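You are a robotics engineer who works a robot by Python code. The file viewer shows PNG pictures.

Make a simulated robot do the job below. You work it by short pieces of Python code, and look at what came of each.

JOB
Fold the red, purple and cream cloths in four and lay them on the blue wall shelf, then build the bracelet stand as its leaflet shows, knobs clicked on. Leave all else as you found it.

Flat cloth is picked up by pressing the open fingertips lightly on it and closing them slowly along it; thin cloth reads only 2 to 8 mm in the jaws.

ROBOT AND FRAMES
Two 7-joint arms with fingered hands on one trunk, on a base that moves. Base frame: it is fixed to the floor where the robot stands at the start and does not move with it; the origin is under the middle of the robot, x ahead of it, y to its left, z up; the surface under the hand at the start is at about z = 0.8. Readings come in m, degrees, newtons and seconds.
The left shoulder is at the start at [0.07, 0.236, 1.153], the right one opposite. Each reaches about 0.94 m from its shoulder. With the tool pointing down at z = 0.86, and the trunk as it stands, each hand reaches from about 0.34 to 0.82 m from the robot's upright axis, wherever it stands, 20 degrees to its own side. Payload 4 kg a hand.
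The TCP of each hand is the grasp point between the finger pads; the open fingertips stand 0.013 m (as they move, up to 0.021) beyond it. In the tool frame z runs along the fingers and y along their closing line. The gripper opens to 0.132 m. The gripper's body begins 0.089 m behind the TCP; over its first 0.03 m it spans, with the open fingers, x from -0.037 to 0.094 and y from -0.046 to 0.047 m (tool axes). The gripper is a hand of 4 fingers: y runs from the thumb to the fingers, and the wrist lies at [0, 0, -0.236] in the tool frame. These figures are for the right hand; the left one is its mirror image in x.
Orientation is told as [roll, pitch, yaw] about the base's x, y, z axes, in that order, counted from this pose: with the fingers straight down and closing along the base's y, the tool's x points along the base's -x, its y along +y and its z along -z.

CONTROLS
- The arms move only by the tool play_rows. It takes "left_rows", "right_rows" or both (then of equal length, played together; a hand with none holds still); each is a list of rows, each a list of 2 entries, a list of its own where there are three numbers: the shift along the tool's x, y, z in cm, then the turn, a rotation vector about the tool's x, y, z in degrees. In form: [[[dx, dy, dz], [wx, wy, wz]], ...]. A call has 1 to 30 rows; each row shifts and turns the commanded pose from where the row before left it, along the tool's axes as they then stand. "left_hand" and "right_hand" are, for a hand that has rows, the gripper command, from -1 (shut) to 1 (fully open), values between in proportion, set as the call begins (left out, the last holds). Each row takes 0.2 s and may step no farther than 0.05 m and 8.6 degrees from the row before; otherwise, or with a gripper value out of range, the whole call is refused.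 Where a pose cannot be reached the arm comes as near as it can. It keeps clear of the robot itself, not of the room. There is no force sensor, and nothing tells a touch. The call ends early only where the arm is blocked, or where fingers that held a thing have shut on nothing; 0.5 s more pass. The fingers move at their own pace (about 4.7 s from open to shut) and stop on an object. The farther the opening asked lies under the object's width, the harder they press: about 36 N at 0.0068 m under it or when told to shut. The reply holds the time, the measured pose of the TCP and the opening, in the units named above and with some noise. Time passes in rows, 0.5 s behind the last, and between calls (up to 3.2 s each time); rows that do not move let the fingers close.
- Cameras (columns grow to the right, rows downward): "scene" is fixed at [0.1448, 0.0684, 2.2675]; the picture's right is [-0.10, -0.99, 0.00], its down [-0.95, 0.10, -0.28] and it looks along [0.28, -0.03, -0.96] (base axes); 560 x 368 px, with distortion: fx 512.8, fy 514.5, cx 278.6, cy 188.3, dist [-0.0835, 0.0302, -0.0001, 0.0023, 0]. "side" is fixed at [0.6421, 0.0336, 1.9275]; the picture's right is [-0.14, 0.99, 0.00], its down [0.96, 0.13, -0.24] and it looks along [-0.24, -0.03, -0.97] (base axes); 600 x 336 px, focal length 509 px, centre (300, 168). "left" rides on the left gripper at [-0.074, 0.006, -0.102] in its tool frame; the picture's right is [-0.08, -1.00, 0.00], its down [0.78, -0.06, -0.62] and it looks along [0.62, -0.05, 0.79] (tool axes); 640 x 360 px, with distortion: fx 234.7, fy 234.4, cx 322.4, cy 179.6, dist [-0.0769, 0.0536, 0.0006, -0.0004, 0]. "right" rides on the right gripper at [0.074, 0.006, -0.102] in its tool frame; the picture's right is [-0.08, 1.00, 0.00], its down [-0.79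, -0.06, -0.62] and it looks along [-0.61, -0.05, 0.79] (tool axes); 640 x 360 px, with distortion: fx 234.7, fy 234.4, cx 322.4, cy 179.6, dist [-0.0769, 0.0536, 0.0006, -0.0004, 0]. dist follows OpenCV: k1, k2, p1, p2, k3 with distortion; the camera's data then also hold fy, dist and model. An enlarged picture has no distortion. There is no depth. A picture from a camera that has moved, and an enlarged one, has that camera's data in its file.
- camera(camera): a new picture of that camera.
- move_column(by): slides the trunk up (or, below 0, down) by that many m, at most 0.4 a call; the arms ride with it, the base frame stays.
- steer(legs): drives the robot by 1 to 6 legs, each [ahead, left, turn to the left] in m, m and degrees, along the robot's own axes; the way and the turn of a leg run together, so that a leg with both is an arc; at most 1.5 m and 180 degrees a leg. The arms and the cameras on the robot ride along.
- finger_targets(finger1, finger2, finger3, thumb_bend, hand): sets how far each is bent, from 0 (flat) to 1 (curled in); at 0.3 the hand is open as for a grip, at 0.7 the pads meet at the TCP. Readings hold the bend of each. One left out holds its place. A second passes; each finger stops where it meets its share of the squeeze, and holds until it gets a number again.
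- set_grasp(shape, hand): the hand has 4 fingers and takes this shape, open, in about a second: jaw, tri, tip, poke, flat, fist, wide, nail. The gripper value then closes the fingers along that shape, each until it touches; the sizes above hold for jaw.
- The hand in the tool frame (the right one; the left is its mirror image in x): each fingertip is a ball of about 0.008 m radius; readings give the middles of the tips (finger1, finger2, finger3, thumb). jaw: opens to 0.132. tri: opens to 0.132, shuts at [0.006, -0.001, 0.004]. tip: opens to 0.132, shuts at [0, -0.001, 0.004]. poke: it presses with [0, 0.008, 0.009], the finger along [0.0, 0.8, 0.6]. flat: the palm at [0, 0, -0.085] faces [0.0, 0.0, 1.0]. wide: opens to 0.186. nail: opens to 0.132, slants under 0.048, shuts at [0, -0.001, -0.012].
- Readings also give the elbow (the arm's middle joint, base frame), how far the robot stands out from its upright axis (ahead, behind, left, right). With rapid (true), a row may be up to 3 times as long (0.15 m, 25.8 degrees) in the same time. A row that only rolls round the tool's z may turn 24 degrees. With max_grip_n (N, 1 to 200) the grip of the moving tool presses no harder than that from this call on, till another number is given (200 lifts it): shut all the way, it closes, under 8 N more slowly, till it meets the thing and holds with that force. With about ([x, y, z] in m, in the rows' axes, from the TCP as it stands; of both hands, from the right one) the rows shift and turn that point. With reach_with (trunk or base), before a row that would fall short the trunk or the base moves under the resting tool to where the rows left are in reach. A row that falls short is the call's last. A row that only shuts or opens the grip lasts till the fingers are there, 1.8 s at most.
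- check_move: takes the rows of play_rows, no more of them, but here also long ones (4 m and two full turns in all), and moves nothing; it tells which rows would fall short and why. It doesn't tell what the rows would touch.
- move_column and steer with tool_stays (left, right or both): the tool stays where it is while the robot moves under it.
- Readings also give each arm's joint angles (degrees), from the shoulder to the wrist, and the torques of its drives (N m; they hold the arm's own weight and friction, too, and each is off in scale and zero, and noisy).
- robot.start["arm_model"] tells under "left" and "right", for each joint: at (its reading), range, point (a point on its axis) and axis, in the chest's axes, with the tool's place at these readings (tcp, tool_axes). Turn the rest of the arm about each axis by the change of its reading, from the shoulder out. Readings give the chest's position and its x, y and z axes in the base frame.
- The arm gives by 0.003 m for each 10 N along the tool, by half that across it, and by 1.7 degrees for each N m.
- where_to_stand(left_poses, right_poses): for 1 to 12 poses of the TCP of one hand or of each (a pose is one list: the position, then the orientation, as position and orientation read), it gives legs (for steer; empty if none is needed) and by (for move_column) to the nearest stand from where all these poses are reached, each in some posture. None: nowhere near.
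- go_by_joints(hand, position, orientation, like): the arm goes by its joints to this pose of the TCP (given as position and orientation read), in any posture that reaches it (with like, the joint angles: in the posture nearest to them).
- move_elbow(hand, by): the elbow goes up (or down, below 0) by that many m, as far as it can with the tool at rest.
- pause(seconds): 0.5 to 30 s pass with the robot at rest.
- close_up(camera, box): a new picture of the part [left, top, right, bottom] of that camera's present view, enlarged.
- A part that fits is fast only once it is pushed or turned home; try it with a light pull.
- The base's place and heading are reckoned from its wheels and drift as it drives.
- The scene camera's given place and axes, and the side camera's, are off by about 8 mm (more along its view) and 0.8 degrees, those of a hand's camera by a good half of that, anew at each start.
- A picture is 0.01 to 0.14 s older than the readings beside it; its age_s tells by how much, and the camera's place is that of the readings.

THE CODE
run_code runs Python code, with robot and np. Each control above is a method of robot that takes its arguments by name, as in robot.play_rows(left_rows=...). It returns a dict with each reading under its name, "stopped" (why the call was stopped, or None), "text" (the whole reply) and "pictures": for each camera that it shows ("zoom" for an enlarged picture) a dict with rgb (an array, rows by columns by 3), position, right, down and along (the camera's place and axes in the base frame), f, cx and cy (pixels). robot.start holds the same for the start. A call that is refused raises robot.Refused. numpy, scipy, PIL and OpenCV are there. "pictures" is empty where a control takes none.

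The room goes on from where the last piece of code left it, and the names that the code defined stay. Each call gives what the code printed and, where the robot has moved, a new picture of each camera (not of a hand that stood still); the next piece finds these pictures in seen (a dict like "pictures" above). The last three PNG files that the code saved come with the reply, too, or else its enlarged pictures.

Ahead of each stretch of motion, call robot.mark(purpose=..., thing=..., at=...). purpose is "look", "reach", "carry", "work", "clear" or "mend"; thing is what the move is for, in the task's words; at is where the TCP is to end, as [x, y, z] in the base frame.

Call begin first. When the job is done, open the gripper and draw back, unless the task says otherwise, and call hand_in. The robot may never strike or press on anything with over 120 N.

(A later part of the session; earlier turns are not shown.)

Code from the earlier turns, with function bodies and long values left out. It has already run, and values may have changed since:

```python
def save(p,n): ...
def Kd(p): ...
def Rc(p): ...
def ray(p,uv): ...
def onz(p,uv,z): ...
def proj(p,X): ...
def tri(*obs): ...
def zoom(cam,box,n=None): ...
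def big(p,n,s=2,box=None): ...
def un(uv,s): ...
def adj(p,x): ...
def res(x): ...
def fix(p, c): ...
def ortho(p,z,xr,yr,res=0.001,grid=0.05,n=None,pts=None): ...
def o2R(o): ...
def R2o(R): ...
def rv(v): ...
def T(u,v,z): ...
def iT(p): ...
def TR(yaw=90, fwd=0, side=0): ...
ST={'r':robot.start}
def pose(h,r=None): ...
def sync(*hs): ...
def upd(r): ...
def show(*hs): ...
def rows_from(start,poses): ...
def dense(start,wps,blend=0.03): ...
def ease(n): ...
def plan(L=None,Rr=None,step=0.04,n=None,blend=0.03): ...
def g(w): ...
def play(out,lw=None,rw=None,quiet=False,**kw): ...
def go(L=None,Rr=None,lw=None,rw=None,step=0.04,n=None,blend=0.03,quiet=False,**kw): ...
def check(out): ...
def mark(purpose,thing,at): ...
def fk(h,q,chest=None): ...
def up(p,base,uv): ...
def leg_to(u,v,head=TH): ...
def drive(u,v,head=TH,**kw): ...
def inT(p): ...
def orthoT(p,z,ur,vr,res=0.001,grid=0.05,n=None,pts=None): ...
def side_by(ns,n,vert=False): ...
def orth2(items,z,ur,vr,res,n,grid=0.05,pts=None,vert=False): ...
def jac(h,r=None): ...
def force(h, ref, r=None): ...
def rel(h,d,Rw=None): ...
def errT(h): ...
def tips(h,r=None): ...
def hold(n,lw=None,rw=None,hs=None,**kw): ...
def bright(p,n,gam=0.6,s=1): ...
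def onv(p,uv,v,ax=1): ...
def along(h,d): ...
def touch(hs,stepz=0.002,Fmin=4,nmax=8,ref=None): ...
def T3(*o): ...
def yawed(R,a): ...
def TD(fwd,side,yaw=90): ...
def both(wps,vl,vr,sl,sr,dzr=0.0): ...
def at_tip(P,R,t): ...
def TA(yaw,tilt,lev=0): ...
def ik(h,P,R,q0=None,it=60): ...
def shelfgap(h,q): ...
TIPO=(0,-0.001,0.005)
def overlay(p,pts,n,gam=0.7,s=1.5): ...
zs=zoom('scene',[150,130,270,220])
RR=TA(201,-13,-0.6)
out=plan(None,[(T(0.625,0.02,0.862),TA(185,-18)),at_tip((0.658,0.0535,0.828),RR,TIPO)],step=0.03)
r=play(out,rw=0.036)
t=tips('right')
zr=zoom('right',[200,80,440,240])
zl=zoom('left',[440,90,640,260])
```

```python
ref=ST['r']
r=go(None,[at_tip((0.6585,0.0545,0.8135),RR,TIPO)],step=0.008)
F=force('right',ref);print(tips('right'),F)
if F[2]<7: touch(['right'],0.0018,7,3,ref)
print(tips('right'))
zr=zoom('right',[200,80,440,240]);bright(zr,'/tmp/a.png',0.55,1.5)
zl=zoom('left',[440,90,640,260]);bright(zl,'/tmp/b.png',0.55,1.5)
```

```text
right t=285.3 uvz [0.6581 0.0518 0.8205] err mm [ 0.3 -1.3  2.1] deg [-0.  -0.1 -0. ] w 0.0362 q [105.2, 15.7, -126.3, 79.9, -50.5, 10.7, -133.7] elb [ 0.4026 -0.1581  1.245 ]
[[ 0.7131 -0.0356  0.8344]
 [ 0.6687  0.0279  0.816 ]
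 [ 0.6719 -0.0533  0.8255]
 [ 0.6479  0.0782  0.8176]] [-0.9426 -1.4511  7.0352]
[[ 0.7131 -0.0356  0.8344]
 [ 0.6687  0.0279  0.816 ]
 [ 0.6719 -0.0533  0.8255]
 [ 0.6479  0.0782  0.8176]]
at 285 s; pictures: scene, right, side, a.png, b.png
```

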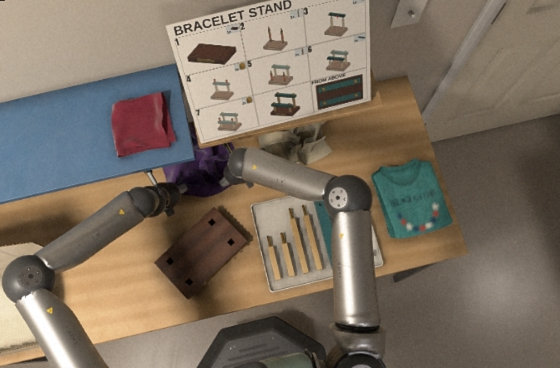

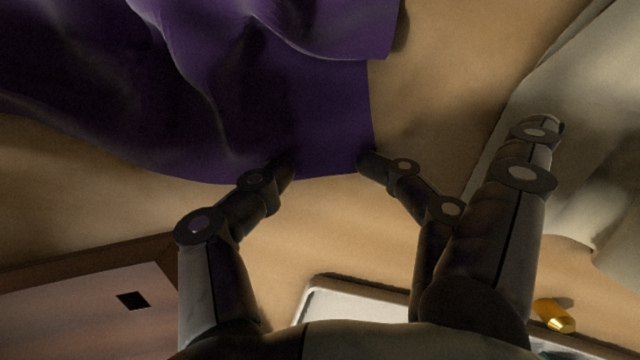

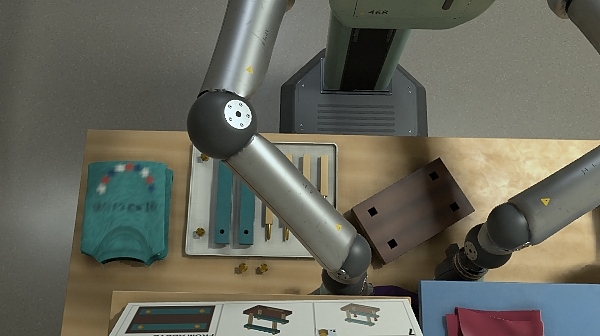

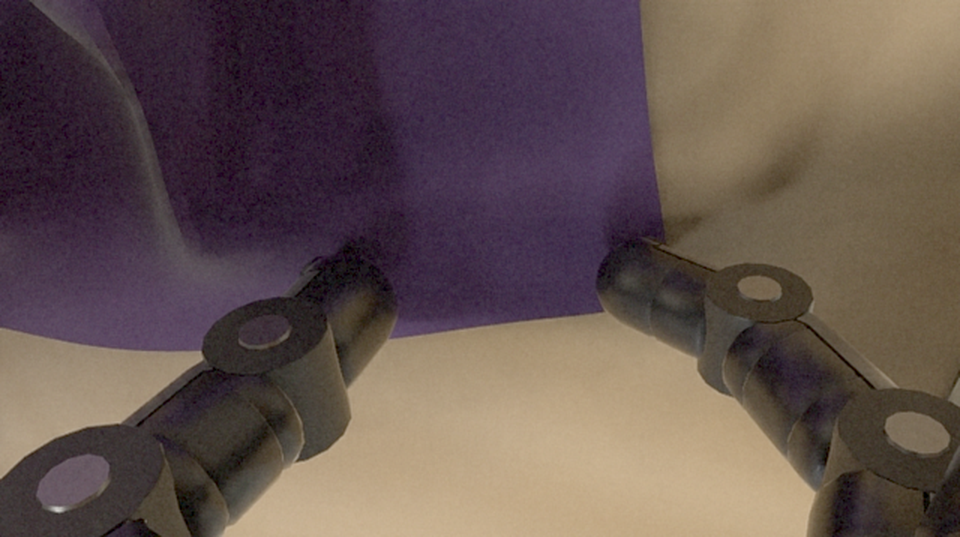

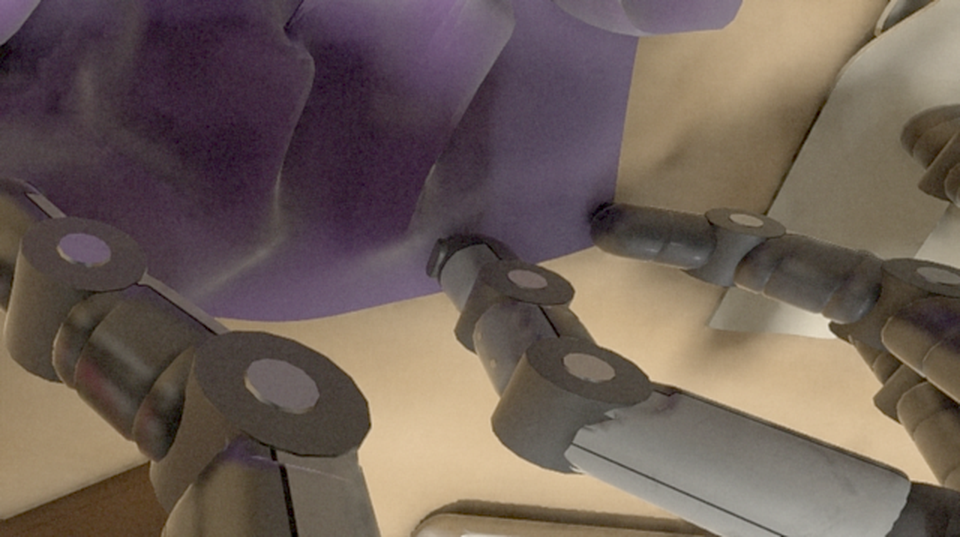

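```python
r=play({'right':[rel('right',[0,0,-0.001])]*6},rw=0.0,max_grip_n=20)
print(tips('right'),force('right',ref),r['right_bend'])
zr=zoom('right',[200,80,440,240]);bright(zr,'/tmp/a.png',0.55,1.5)
zl=zoom('left',[440,90,640,260]);bright(zl,'/tmp/b.png',0.55,1.5)
```

```text
right t=286.9 uvz [0.6585 0.0543 0.8211] err mm [0.7 1.1 3.7] deg [0.4 0.  0.1] w 0.0057 q [105.1, 15.7, -126.2, 79.7, -50.2, 11.0, -133.9] elb [ 0.4028 -0.1584  1.2441]
[[ 0.7135 -0.0317  0.8348]
 [ 0.6638  0.0441  0.8165]
 [ 0.6725 -0.0509  0.8252]
 [ 0.6545  0.0686  0.817 ]] [-1.2348  1.975   8.5555] [0.03, 0.68, 0.01, 0.68]
at 287 s; pictures: scene, right, side, a.png, b.png
```

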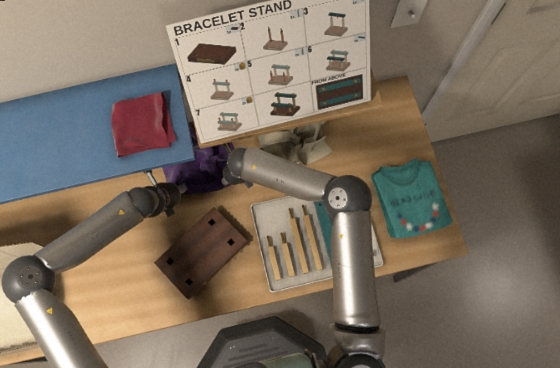

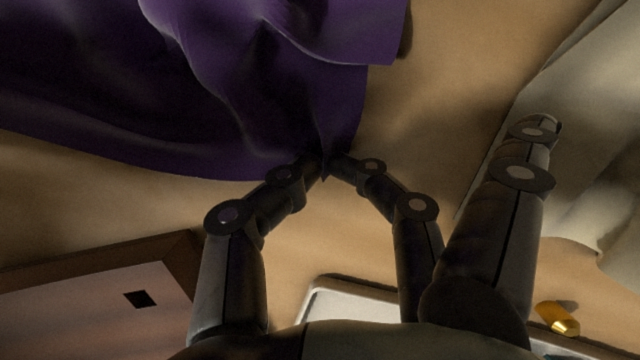

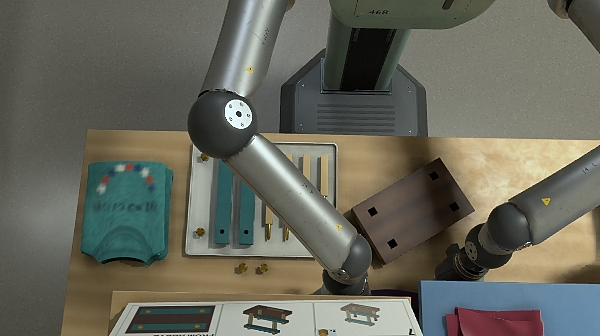

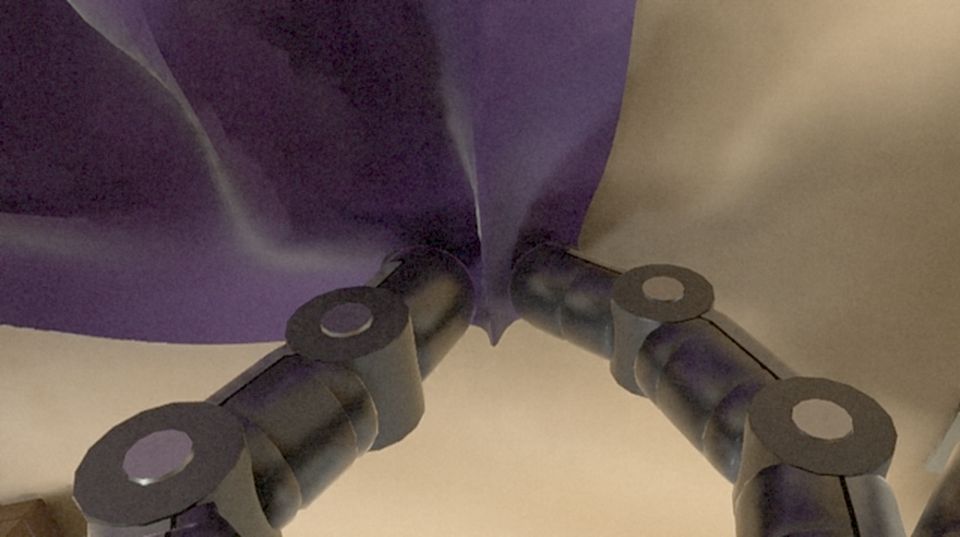

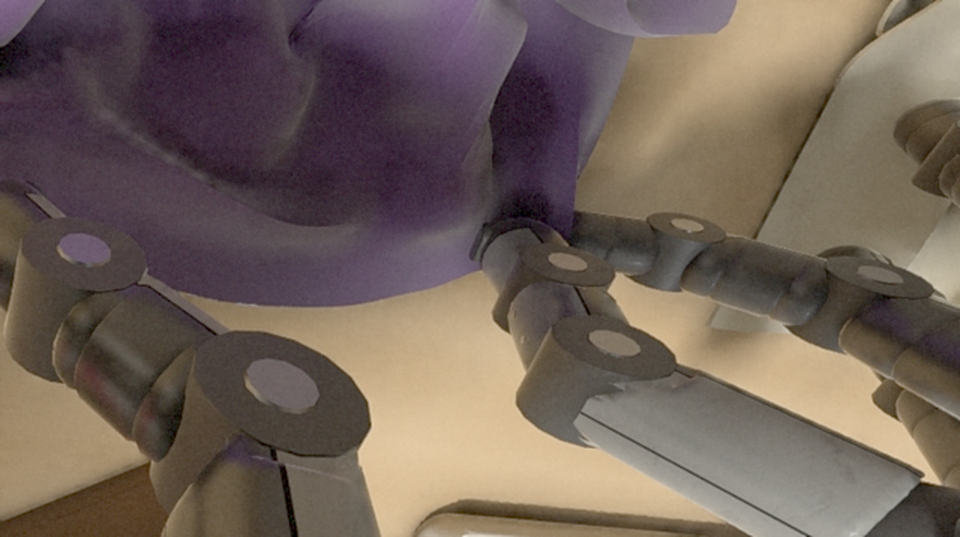

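```python
r=hold(2,hs=['right'])
print(r['right_bend'],r['right_gripper_width'])
mark('carry','purple cloth',T(0.555,0.14,1.10))
L=[(T(0.625,0.243,0.865),TR(8,21,-6)),(T(0.575,0.245,0.93),TR(3,24,-4)),(T(0.552,0.248,1.02),TR(0,22,-4)),(T(0.55,0.25,1.10),TR(0,18,-4))]
Rr=[(T(0.650,0.054,0.842),TA(199,-16)),(T(0.575,0.048,0.935),TR(186,24,4)),(T(0.552,0.042,1.026),TR(180,22,4)),(T(0.55,0.04,1.106),TR(180,18,4))]
out=plan(L,Rr,step=0.025,blend=0.02)
c=check(out)
for i in range(0,len(out['left']),2):
    pl_,Rl=out['left'][i];pr_,Rr_=out['right'][i]
    print(i,iT(pl_).round(3),iT(pr_).round(3),round(np.linalg.norm(pl_-pr_),3),'cam',iT(pl_+Rl@[-0.074,0.006,-0.102]).round(3),iT(pr_+Rr_@[0.074,0.006,-0.102]).round(3),'j6',iT(pl_+Rl@[0,0,-0.236]).round(3),iT(pr_+Rr_@[0,0,-0.236]).round(3))
```

```text
right t=288.2 uvz [0.6588 0.0545 0.8211] err mm [0.9 1.4 3.7] deg [ 0.4 -0.1  0.1] w 0.0 q [105.1, 15.7, -126.2, 79.8, -50.2, 10.8, -133.8] elb [ 0.4028 -0.1584  1.2441]
[0.13, 0.7, 0.16, 0.7] 0.0
every row is in reach
left fingertips at the last pose, as now bent (base frame): [[0.527, 0.404, 1.099], [0.517, 0.319, 1.092], [0.486, 0.389, 1.082], [0.519, 0.302, 1.095]]
right fingertips at the last pose, as now bent (base frame): [[0.574, 0.018, 1.107], [0.544, 0.099, 1.1], [0.53, 0.015, 1.093], [0.541, 0.116, 1.102]]
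0 [0.631 0.241 0.855] [0.655 0.053 0.825] 0.192 cam [0.663 0.274 0.973] [0.702 0.064 0.942] j6 [0.549 0.269 1.075] [0.602 0.032 1.054]
2 [0.61  0.244 0.884] [0.634 0.053 0.862] 0.194 cam [0.64  0.269 1.004] [0.674 0.058 0.981] j6 [0.522 0.264 1.102] [0.565 0.032 1.086]
4 [0.585 0.245 0.917] [0.604 0.05  0.899] 0.196 cam [0.612 0.265 1.039] [0.637 0.049 1.021] j6 [0.491 0.261 1.133] [0.521 0.032 1.119]
6 [0.569 0.246 0.955] [0.575 0.048 0.938] 0.199 cam [0.596 0.263 1.077] [0.602 0.041 1.061] j6 [0.475 0.261 1.171] [0.48  0.033 1.153]
8 [0.558 0.247 0.995] [0.563 0.045 0.984] 0.203 cam [0.588 0.263 1.117] [0.591 0.034 1.107] j6 [0.468 0.262 1.212] [0.471 0.03  1.201]
10 [0.552 0.248 1.036] [0.552 0.042 1.031] 0.207 cam [0.584 0.263 1.157] [0.583 0.027 1.153] j6 [0.466 0.264 1.255] [0.465 0.027 1.25 ]
12 [0.551 0.249 1.077] [0.551 0.041 1.079] 0.209 cam [0.587 0.264 1.197] [0.587 0.026 1.199] j6 [0.473 0.265 1.3  ] [0.473 0.025 1.302]
14 [0.55 0.25 1.1 ] [0.55  0.04  1.106] 0.21 cam [0.589 0.264 1.219] [0.589 0.026 1.225] j6 [0.477 0.266 1.324] [0.477 0.024 1.33 ]
at 288 s; pictures: scene, side
```

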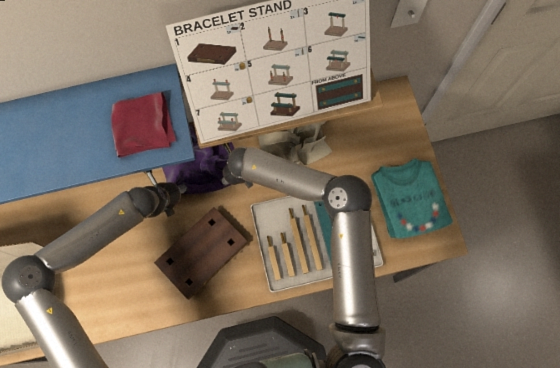

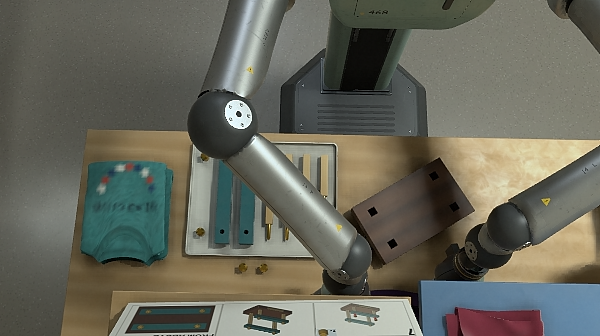

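```python
mark('carry','purple cloth',T(0.535,0.145,1.13))
L=[(T(0.618,0.240,0.862),TR(8,22,-6)),(T(0.552,0.240,0.925),TR(3,26,-4)),(T(0.526,0.240,0.99),TR(0,26,-4)),(T(0.526,0.240,1.06),TR(0,22,-4)),(T(0.535,0.240,1.13),TR(0,18,-4))]
Rr=[(T(0.648,0.054,0.842),TA(199,-16)),(T(0.562,0.052,0.925),TR(186,26,4)),(T(0.528,0.051,0.996),TR(180,26,4)),(T(0.526,0.051,1.066),TR(180,22,4)),(T(0.535,0.051,1.136),TR(180,18,4))]
out=plan(L,Rr,step=0.025,blend=0.02)
c=check(out)
for i in range(0,len(out['left']),2):
    pl_,Rl=out['left'][i];pr_,Rr_=out['right'][i]
    print(i,iT(pl_).round(3),iT(pr_).round(3),round(np.linalg.norm(pl_-pr_),3),'cam',iT(pl_+Rl@[-0.074,0.006,-0.102]).round(3),iT(pr_+Rr_@[0.074,0.006,-0.102]).round(3))
if c.startswith('every'):
    r=play(out);print(r['left_bend'],r['right_bend'],tips('left'),tips('right'))
```

```text
every row is in reach
left fingertips at the last pose, as now bent (base frame): [[0.513, 0.392, 1.13], [0.504, 0.308, 1.122], [0.472, 0.377, 1.112], [0.505, 0.29, 1.125]]
right fingertips at the last pose, as now bent (base frame): [[0.557, 0.027, 1.138], [0.527, 0.109, 1.13], [0.513, 0.025, 1.124], [0.525, 0.126, 1.132]]
0 [0.629 0.24  0.854] [0.655 0.053 0.825] 0.191 cam [0.661 0.273 0.972] [0.701 0.064 0.942]
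2 [0.601 0.24  0.878] [0.631 0.054 0.859] 0.19 cam [0.629 0.266 0.998] [0.669 0.058 0.979]
4 [0.571 0.24  0.907] [0.596 0.053 0.892] 0.19 cam [0.594 0.261 1.029] [0.627 0.051 1.014]
6 [0.546 0.24  0.941] [0.562 0.052 0.926] 0.189 cam [0.567 0.258 1.064] [0.585 0.045 1.05 ]
8 [0.53 0.24 0.98] [0.541 0.051 0.969] 0.189 cam [0.552 0.255 1.104] [0.563 0.04  1.093]
10 [0.526 0.24  1.022] [0.527 0.051 1.014] 0.189 cam [0.552 0.255 1.145] [0.552 0.036 1.137]
12 [0.527 0.24  1.065] [0.526 0.051 1.062] 0.189 cam [0.558 0.255 1.186] [0.556 0.036 1.184]
14 [0.532 0.24  1.107] [0.532 0.051 1.11 ] 0.189 cam [0.568 0.254 1.227] [0.567 0.037 1.23 ]
16 [0.535 0.24  1.13 ] [0.535 0.051 1.136] 0.189 cam [0.574 0.254 1.249] [0.574 0.037 1.255]
left t=292.1 uvz [0.5354 0.239  1.1285] err mm [ 0.4 -1.  -1.5] deg [-0.   0.1  0. ] w 0.0 q [142.6, 25.5, -113.3, 106.9, -69.7, 27.9, -97.8] elb [0.2766 0.505  1.426 ]
right t=292.1 uvz [0.5358 0.0504 1.1353] err mm [ 0.8 -0.6 -0.7] deg [ 0.1 -0.   0.1] w 0.0 q [143.1, 26.0, -113.1, 106.4, -70.2, 28.6, -99.0] elb [ 0.2728 -0.215   1.4272]
[0.16, 0.71, 0.26, 0.7] [0.16, 0.7, 0.26, 0.7] [[0.5574 0.327  1.129 ]
 [0.5376 0.2438 1.1229]
 [0.5147 0.3163 1.1122]
 [0.5361 0.2259 1.1249]] [[ 0.5586 -0.0368  1.136 ]
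 [ 0.5374  0.0439  1.1293]
 [ 0.5155 -0.0273  1.119 ]
 [ 0.5374  0.0607  1.1327]]
at 292 s; pictures: scene, right, left, side
```

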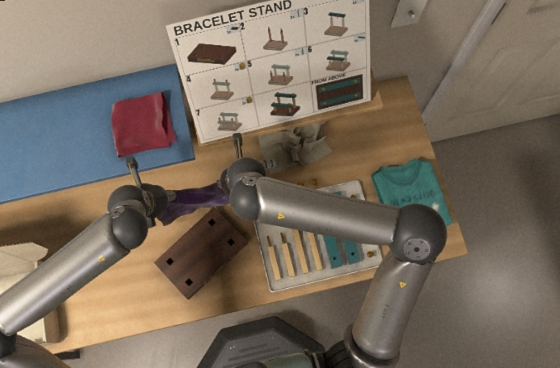

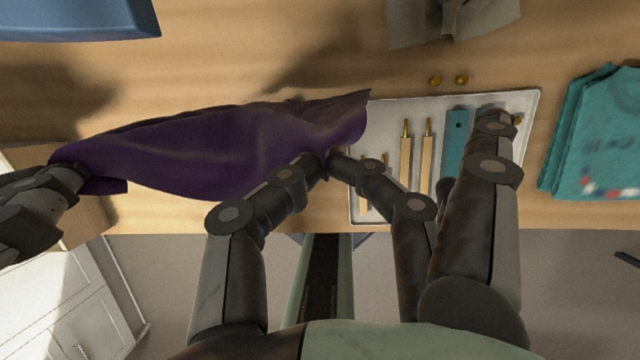

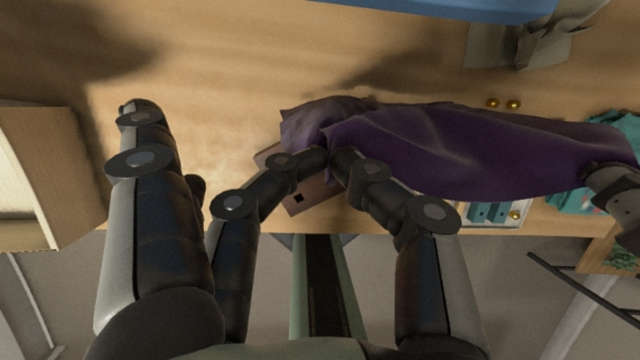

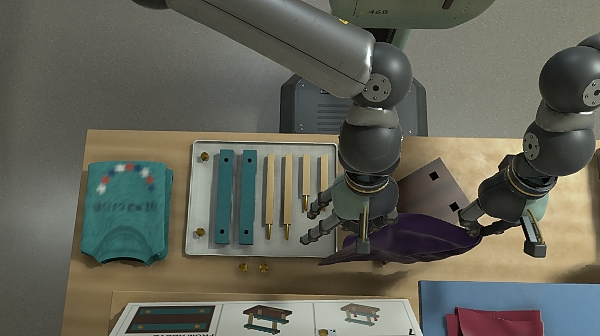

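```python
mark('carry','purple cloth',T(0.535,0.145,1.40))
r=upd(robot.move_column(by=0.27));sync();show()
zd=zoom('side',[280,170,560,320]);bright(zd,'/tmp/a.png',0.6,1.6)
zs=zoom('scene',[70,130,260,250]);bright(zs,'/tmp/b.png',0.6,1.6)
bright(robot.camera(camera='right')['pictures']['right'],'/tmp/c.png',0.6,1.5)
```

```text
left t=296.4 uvz [0.5362 0.2393 1.3977] err mm [0. 0. 0.] deg [0. 0. 0.] w 0.0 q [142.6, 25.6, -113.3, 107.0, -69.7, 27.8, -97.8] elb [0.2765 0.5062 1.6951]
right t=296.4 uvz [0.5357 0.0507 1.4049] err mm [0. 0. 0.] deg [0. 0. 0.] w 0.0 q [143.0, 26.1, -112.8, 106.6, -70.5, 28.4, -98.9] elb [ 0.2738 -0.2161  1.6959]
at 297 s; pictures: scene, right, left, side, a.png, b.png, c.png
```

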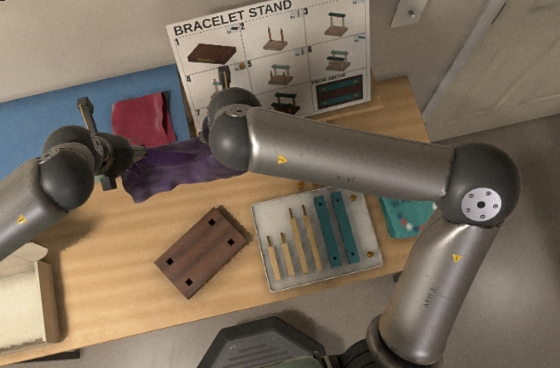

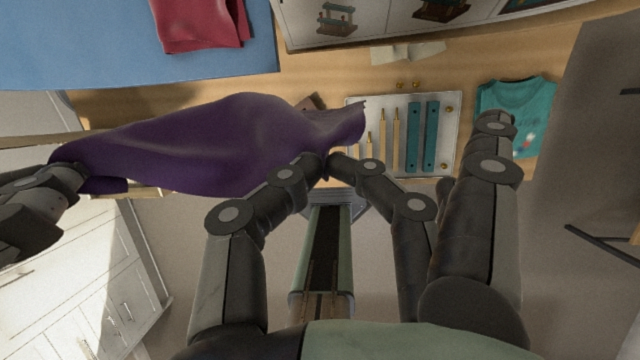

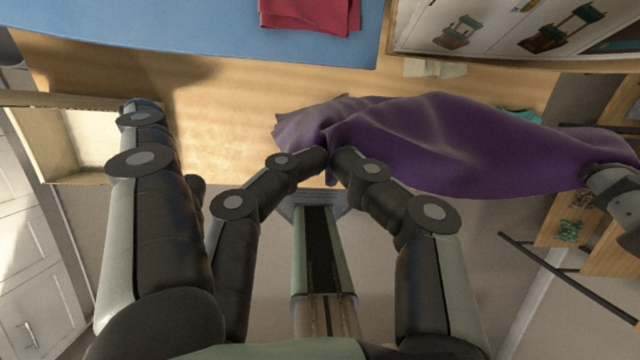

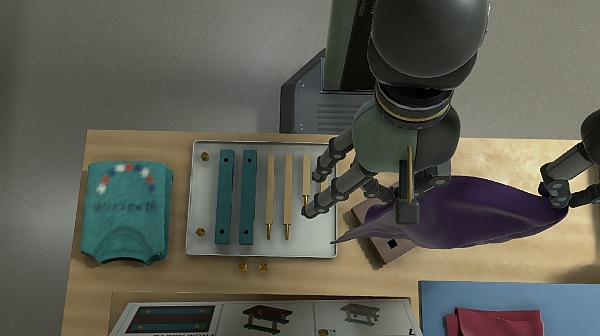

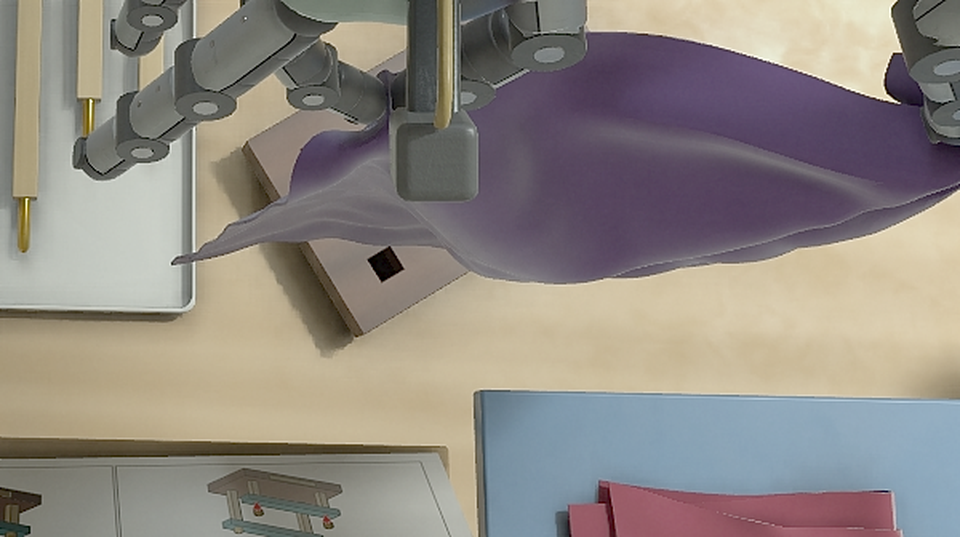

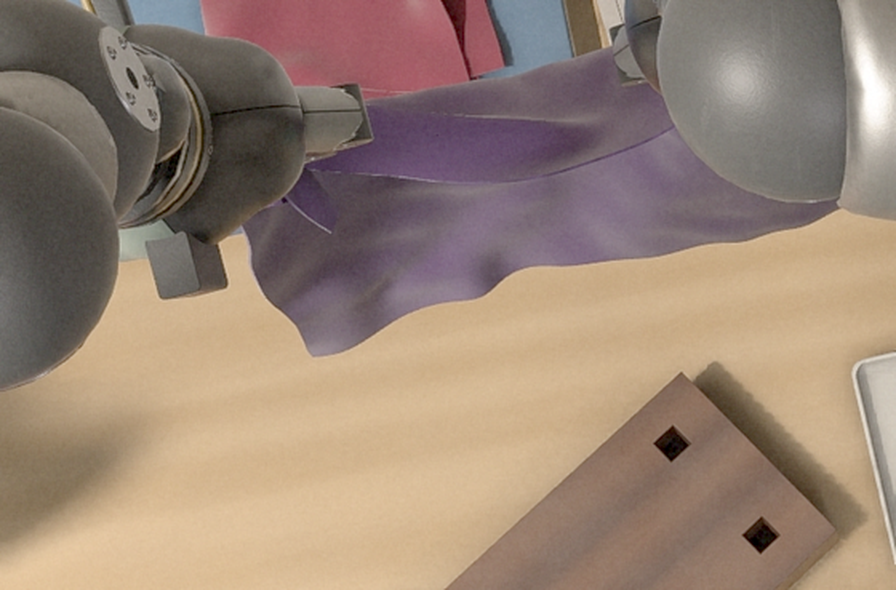

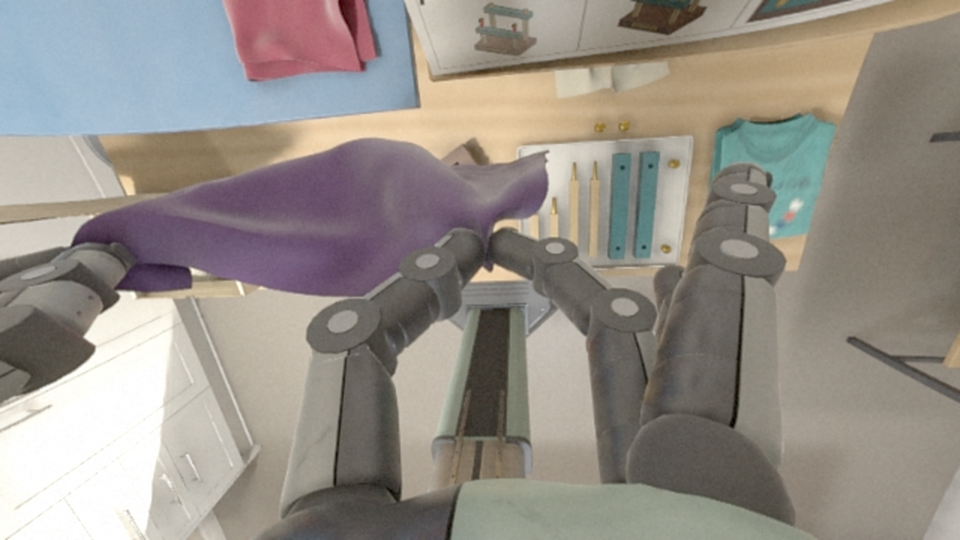

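```python
zsf=fix(zs,'scene');zdf=fix(zd,'side')
zr=zoom('right',[300,80,400,150]);zl=zoom('left',[250,80,370,170])
bright(zr,'/tmp/a.png',0.6,1.5);bright(zl,'/tmp/b.png',0.6,1.5)
pr_=robot.camera(camera='right')['pictures']['right']
print('BR');BR=T3((zdf,un((172,264),1.6)),(pr_,un((548,152),1.5)))
# top edge: scene curve against side curve
es=[(303,168),(380,177),(450,182),(520,181),(580,165),(630,148),(672,128)]
ed=np.array([(590,32),(640,33),(700,42),(760,60),(820,80),(880,97),(920,107)],float)
def stereo_curve(p1,c1,s1,p2,c2,s2):
    t=np.linspace(0,len(c2)-1,200);c2=np.array(c2,float);D=np.stack([np.interp(t,np.arange(len(c2)),c2[:,j]) for j in(0,1)],1);o=[]
    for a in c1:
        b=min(((tri((p1,un(a,s1)),(p2,un(d,s2)))) for d in D),key=lambda x:x[1][0]);o.append(iT(b[0]));print(a,o[-1].round(3),b[1])
    return np.array(o)
E=stereo_curve(zsf,es,1.6,zdf,ed,1.6)
```

```text
BR
[0.5591 0.0043 1.0908] [0.0005, 0.0005]
(303, 168) [0.532 0.236 1.368] [0.0027, 0.0027]
(380, 177) [0.524 0.209 1.365] [0.0, 0.0]
(450, 182) [0.515 0.182 1.365] [0.0, 0.0]
(520, 181) [0.509 0.155 1.366] [0.0001, 0.0001]
(580, 165) [0.508 0.13  1.37 ] [0.0, 0.0]
(630, 148) [0.509 0.115 1.382] [0.0068, 0.0068]
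(672, 128) [0.51  0.103 1.398] [0.014, 0.014]
at 297 s; pictures: a.png, b.png
```

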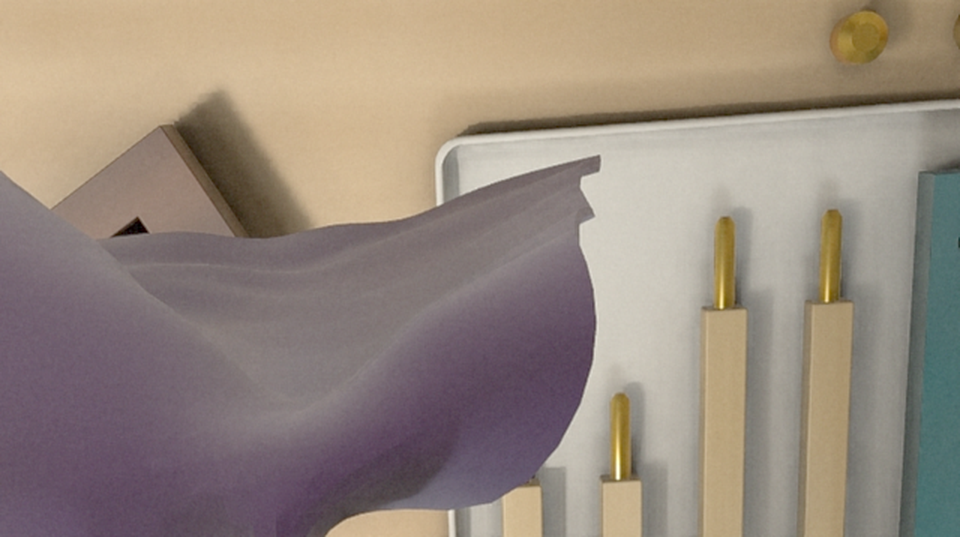

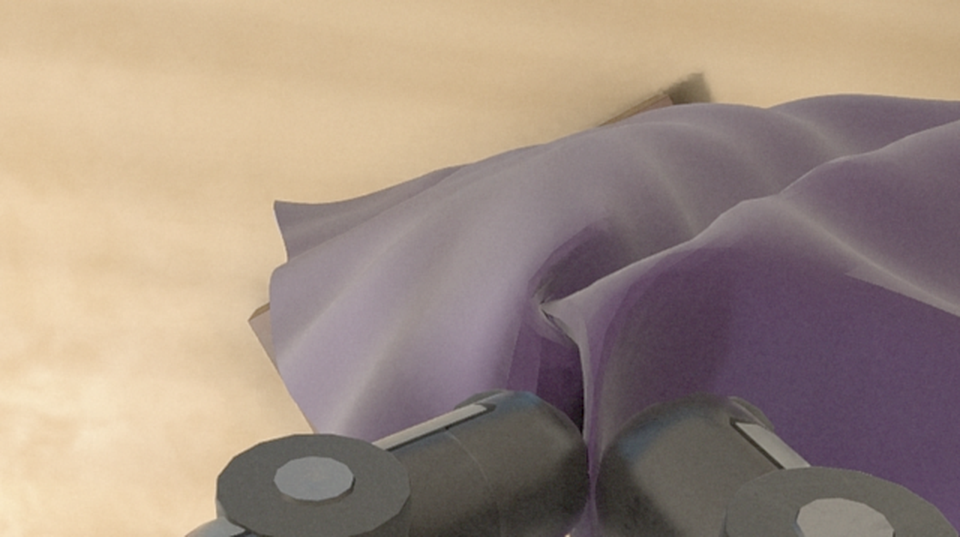

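```python
BL=T3((zl,un((275,202),1.5)),(zsf,un((313,356),1.6)))
BR=T3((zr,un((599,156),1.5)),(zdf,un((172,264),1.6)))
print(np.linalg.norm(BL-BR))
for h in('left','right'): print(ST['r'][h+'_joint angles'])
print(ST['r']['trunk travel left (down, up)'])
```

```text
[0.5395 0.2961 1.119 ] [0.0044, 0.0044]
[0.5612 0.0036 1.1058] [0.0002, 0.0002]
0.29353921571769354
[142.6, 25.6, -113.3, 107.0, -69.7, 27.8, -97.8]
[143.0, 26.1, -112.8, 106.6, -70.5, 28.4, -98.9]
[-0.924, 0.016]
at 297 s; pictures: none, as the robot has not moved
```

```python
mark('carry','purple cloth',T(0.57,0.508,1.40))
r=drive(0.035,0.515)
zs=zoom('scene',[0,100,200,260]);bright(zs,'/tmp/b.png',0.6,1.6)
```

```text
base uv [0.0328 0.5084] 7.2
left t=299.7 uvz [0.5708 0.6057 1.3984] err mm [0. 0. 0.] deg [0. 0. 0.] w 0.0 q [142.6, 25.6, -113.3, 107.0, -69.8, 27.9, -97.8] elb [0.3092 0.8696 1.6952]
right t=299.7 uvz [0.5709 0.4163 1.4048] err mm [0. 0. 0.] deg [0. 0. 0.] w 0.0 q [143.0, 26.1, -112.8, 106.6, -70.5, 28.4, -98.9] elb [0.3084 0.1475 1.6959]
at 300 s; pictures: scene, right, left, side, b.png
```

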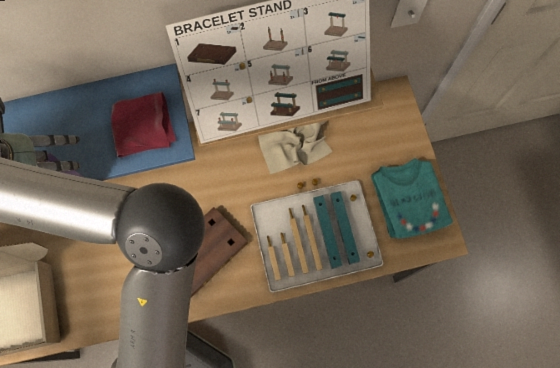

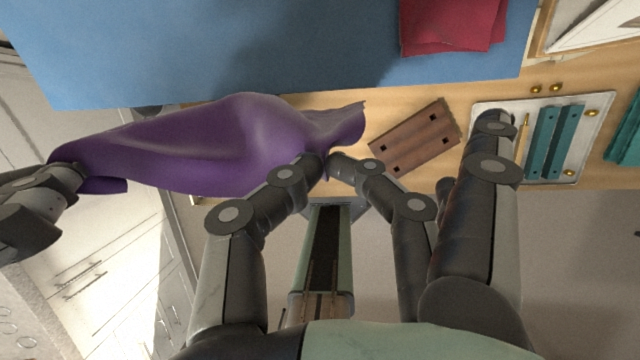

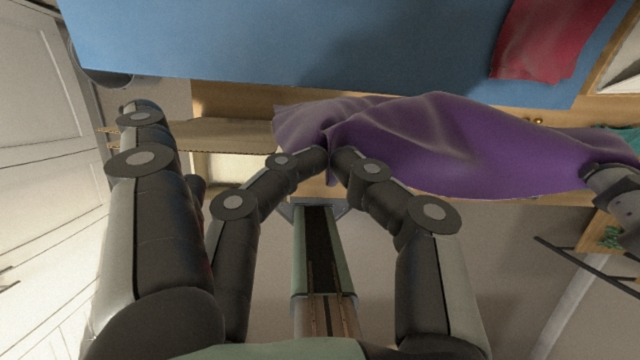

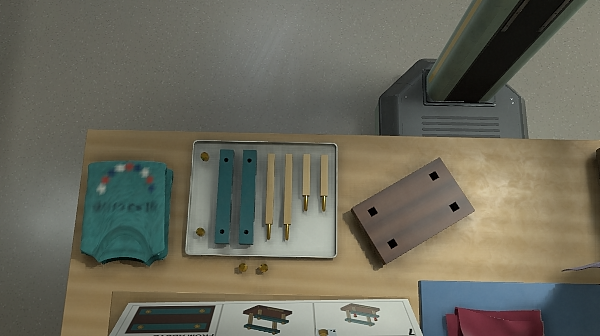

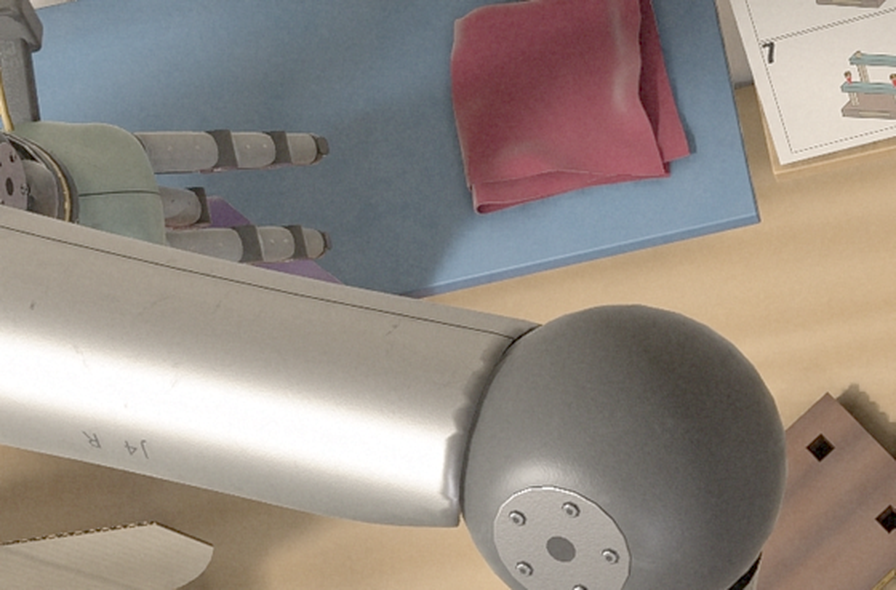

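```python
for cam,pts in(('right',[(420,85),(520,78),(51,110),(404,57)]),('left',[(80,68),(300,91),(570,108),(490,78)])):
    for uv in pts: print(cam,uv,iT(onz(seen[cam],uv,1.124 if cam=='left' else 1.131)))
def two(wps,vl,vr,sl=-4,sr=4,dz=0.007):
    return [(T(u,vl,z),TR(0,f,sl)) for u,z,f in wps],[(T(u,vr,z+dz),TR(180,f,sr)) for u,z,f in wps]
L,Rr=two([(0.585,1.365,18),(0.68,1.335,18),(0.775,1.305,20)],0.602,0.410)
out=plan(L,Rr,step=0.02);c=check(out)
mark('work','purple cloth',T(0.775,0.506,1.305))
if c.startswith('every'):
    r=play(out)
    zs=zoom('scene',[0,90,160,220]);bright(zs,'/tmp/b.png',0.6,1.6)
    bright(r['pictures']['right'],'/tmp/c.png',0.6,1.5) if r['pictures'] else None
```

```text
right (420, 85) [0.6143 0.2867 1.131 ]
right (520, 78) [0.6145 0.145  1.131 ]
right (51, 110) [0.6151 0.9331 1.131 ]
right (404, 57) [0.6551 0.3122 1.131 ]
left (80, 68) [0.6177 0.9273 1.124 ]
left (300, 91) [0.6118 0.6167 1.124 ]
left (570, 108) [0.6221 0.131  1.124 ]
left (490, 78) [0.6603 0.2988 1.124 ]
every row is in reach
left fingertips at the last pose, as now bent (base frame): [[0.706, 0.78, 1.307], [0.697, 0.695, 1.3], [0.666, 0.764, 1.289], [0.699, 0.677, 1.302]]
right fingertips at the last pose, as now bent (base frame): [[0.751, 0.416, 1.314], [0.721, 0.494, 1.306], [0.708, 0.421, 1.295], [0.719, 0.51, 1.31]]
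left t=306.8 uvz [0.7745 0.6004 1.306 ] err mm [-0.5 -1.6  1. ] deg [ 0.4 -0.2 -0.1] w 0.0 q [122.0, 8.0, -126.5, 63.8, -59.2, 27.0, -119.2] elb [0.4066 0.7692 1.612 ]
right t=306.8 uvz [0.7743 0.4079 1.3125] err mm [-0.7 -2.1  0.5] deg [-0.1  0.   0.1] w 0.0 q [122.4, 9.5, -126.1, 63.9, -60.2, 27.3, -120.6] elb [0.4056 0.2425 1.6138]
at 307 s; pictures: scene, right, left, side, b.png
```

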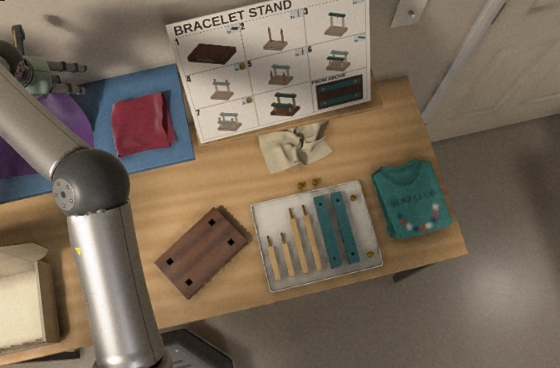

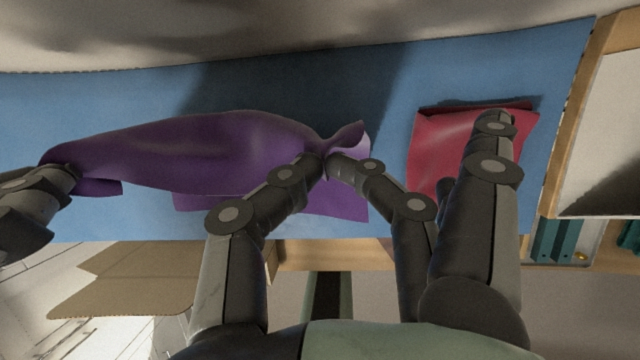

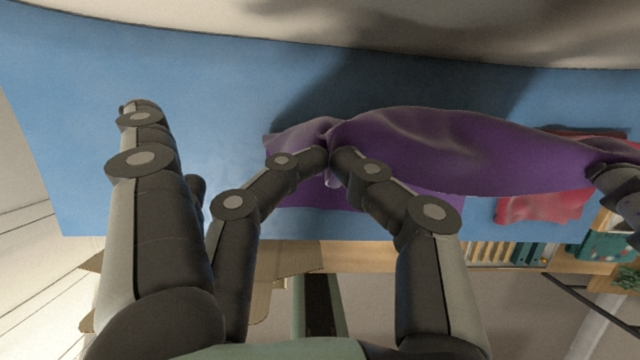

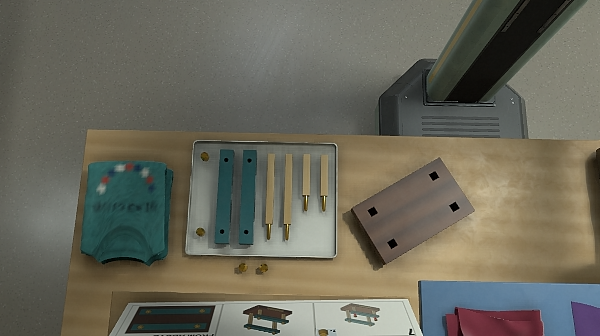

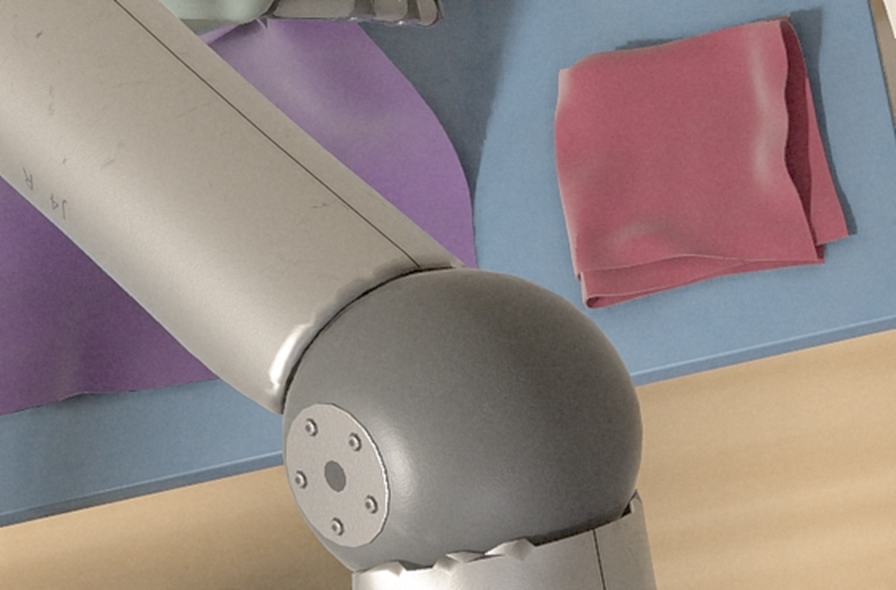

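```python
zr=zoom('right',[150,100,400,240]);zl=zoom('left',[240,100,490,240])
bright(zr,'/tmp/a.png',0.6,1.5);bright(zl,'/tmp/b.png',0.6,1.5)
for uv in((368,222),(176,210),(310,214),(369,121)): print('R',uv,iT(onz(seen['right'],uv,1.133)))
for uv in((465,219),(280,207),(340,209)): print('L',uv,iT(onz(seen['left'],uv,1.126)))
```

```text
R (368, 222) [0.6451 0.3694 1.133 ]
R (176, 210) [0.6701 0.6617 1.133 ]
R (310, 214) [0.6597 0.4514 1.133 ]
R (369, 121) [0.7849 0.3667 1.133 ]
L (465, 219) [0.6566 0.351  1.126 ]
L (280, 207) [0.6697 0.6361 1.126 ]
L (340, 209) [0.6691 0.5516 1.126 ]
at 308 s; pictures: a.png, b.png
```

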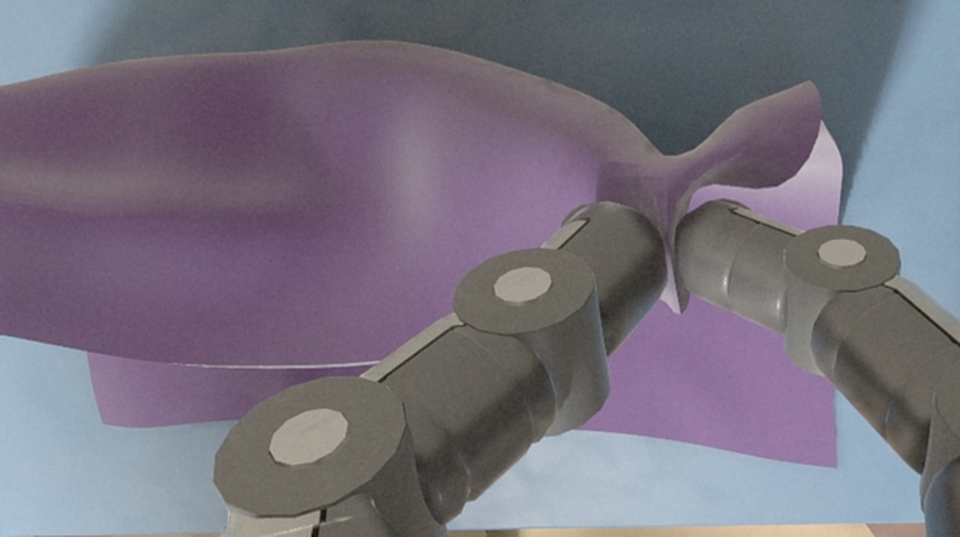

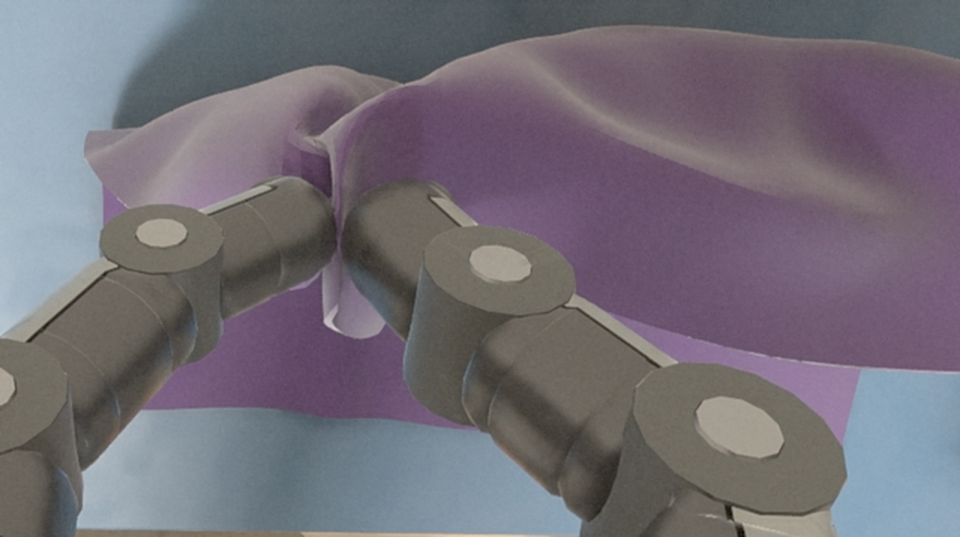

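```python
W=[(0.795,1.27,24,0),(0.775,1.25,24,.2),(0.735,1.222,23,.5),(0.705,1.195,22,.8),(0.686,1.176,20,1),(0.681,1.168,20,1)]
L=[(T(u+0.007*k,0.602+0.004*k,z),TR(0,f,-4+6*k)) for u,z,f,k in W]
Rr=[(T(u-0.008*k,0.410+0.002*k,z+0.008),TR(180,f,4-8*k)) for u,z,f,k in W]
out=plan(L,Rr,step=0.016,blend=0.02);c=check(out)
mark('work','purple cloth',T(0.681,0.509,1.168))
if c.startswith('every'):
    r=play(out)
    zs=zoom('scene',[0,90,160,220]);bright(zs,'/tmp/c.png',0.6,1.6)
    zr=zoom('right',[0,20,480,290]);zl=zoom('left',[160,20,640,290])
    bright(zr,'/tmp/a.png',0.6,1.5);bright(zl,'/tmp/b.png',0.6,1.5)
```

```text
every row is in reach
left fingertips at the last pose, as now bent (base frame): [[0.619, 0.772, 1.18], [0.61, 0.689, 1.163], [0.579, 0.759, 1.16], [0.612, 0.671, 1.163]]
right fingertips at the last pose, as now bent (base frame): [[0.649, 0.407, 1.19], [0.62, 0.482, 1.171], [0.607, 0.409, 1.17], [0.617, 0.499, 1.172]]
left t=311.1 uvz [0.6883 0.6044 1.1685] err mm [ 0.3 -1.6  0.5] deg [ 0.1 -0.   0.1] w 0.0 q [116.5, 13.3, -127.4, 90.2, -55.9, 5.6, -104.1] elb [0.4187 0.8007 1.58  ]
right t=311.1 uvz [0.6724 0.4107 1.1764] err mm [-0.6 -1.3  0.4] deg [ 0.2 -0.   0.2] w 0.0 q [117.9, 14.2, -126.4, 93.9, -58.6, 4.4, -102.7] elb [0.4153 0.2139 1.5878]
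at 311 s; pictures: scene, right, left, side, c.png, a.png, b.png
```

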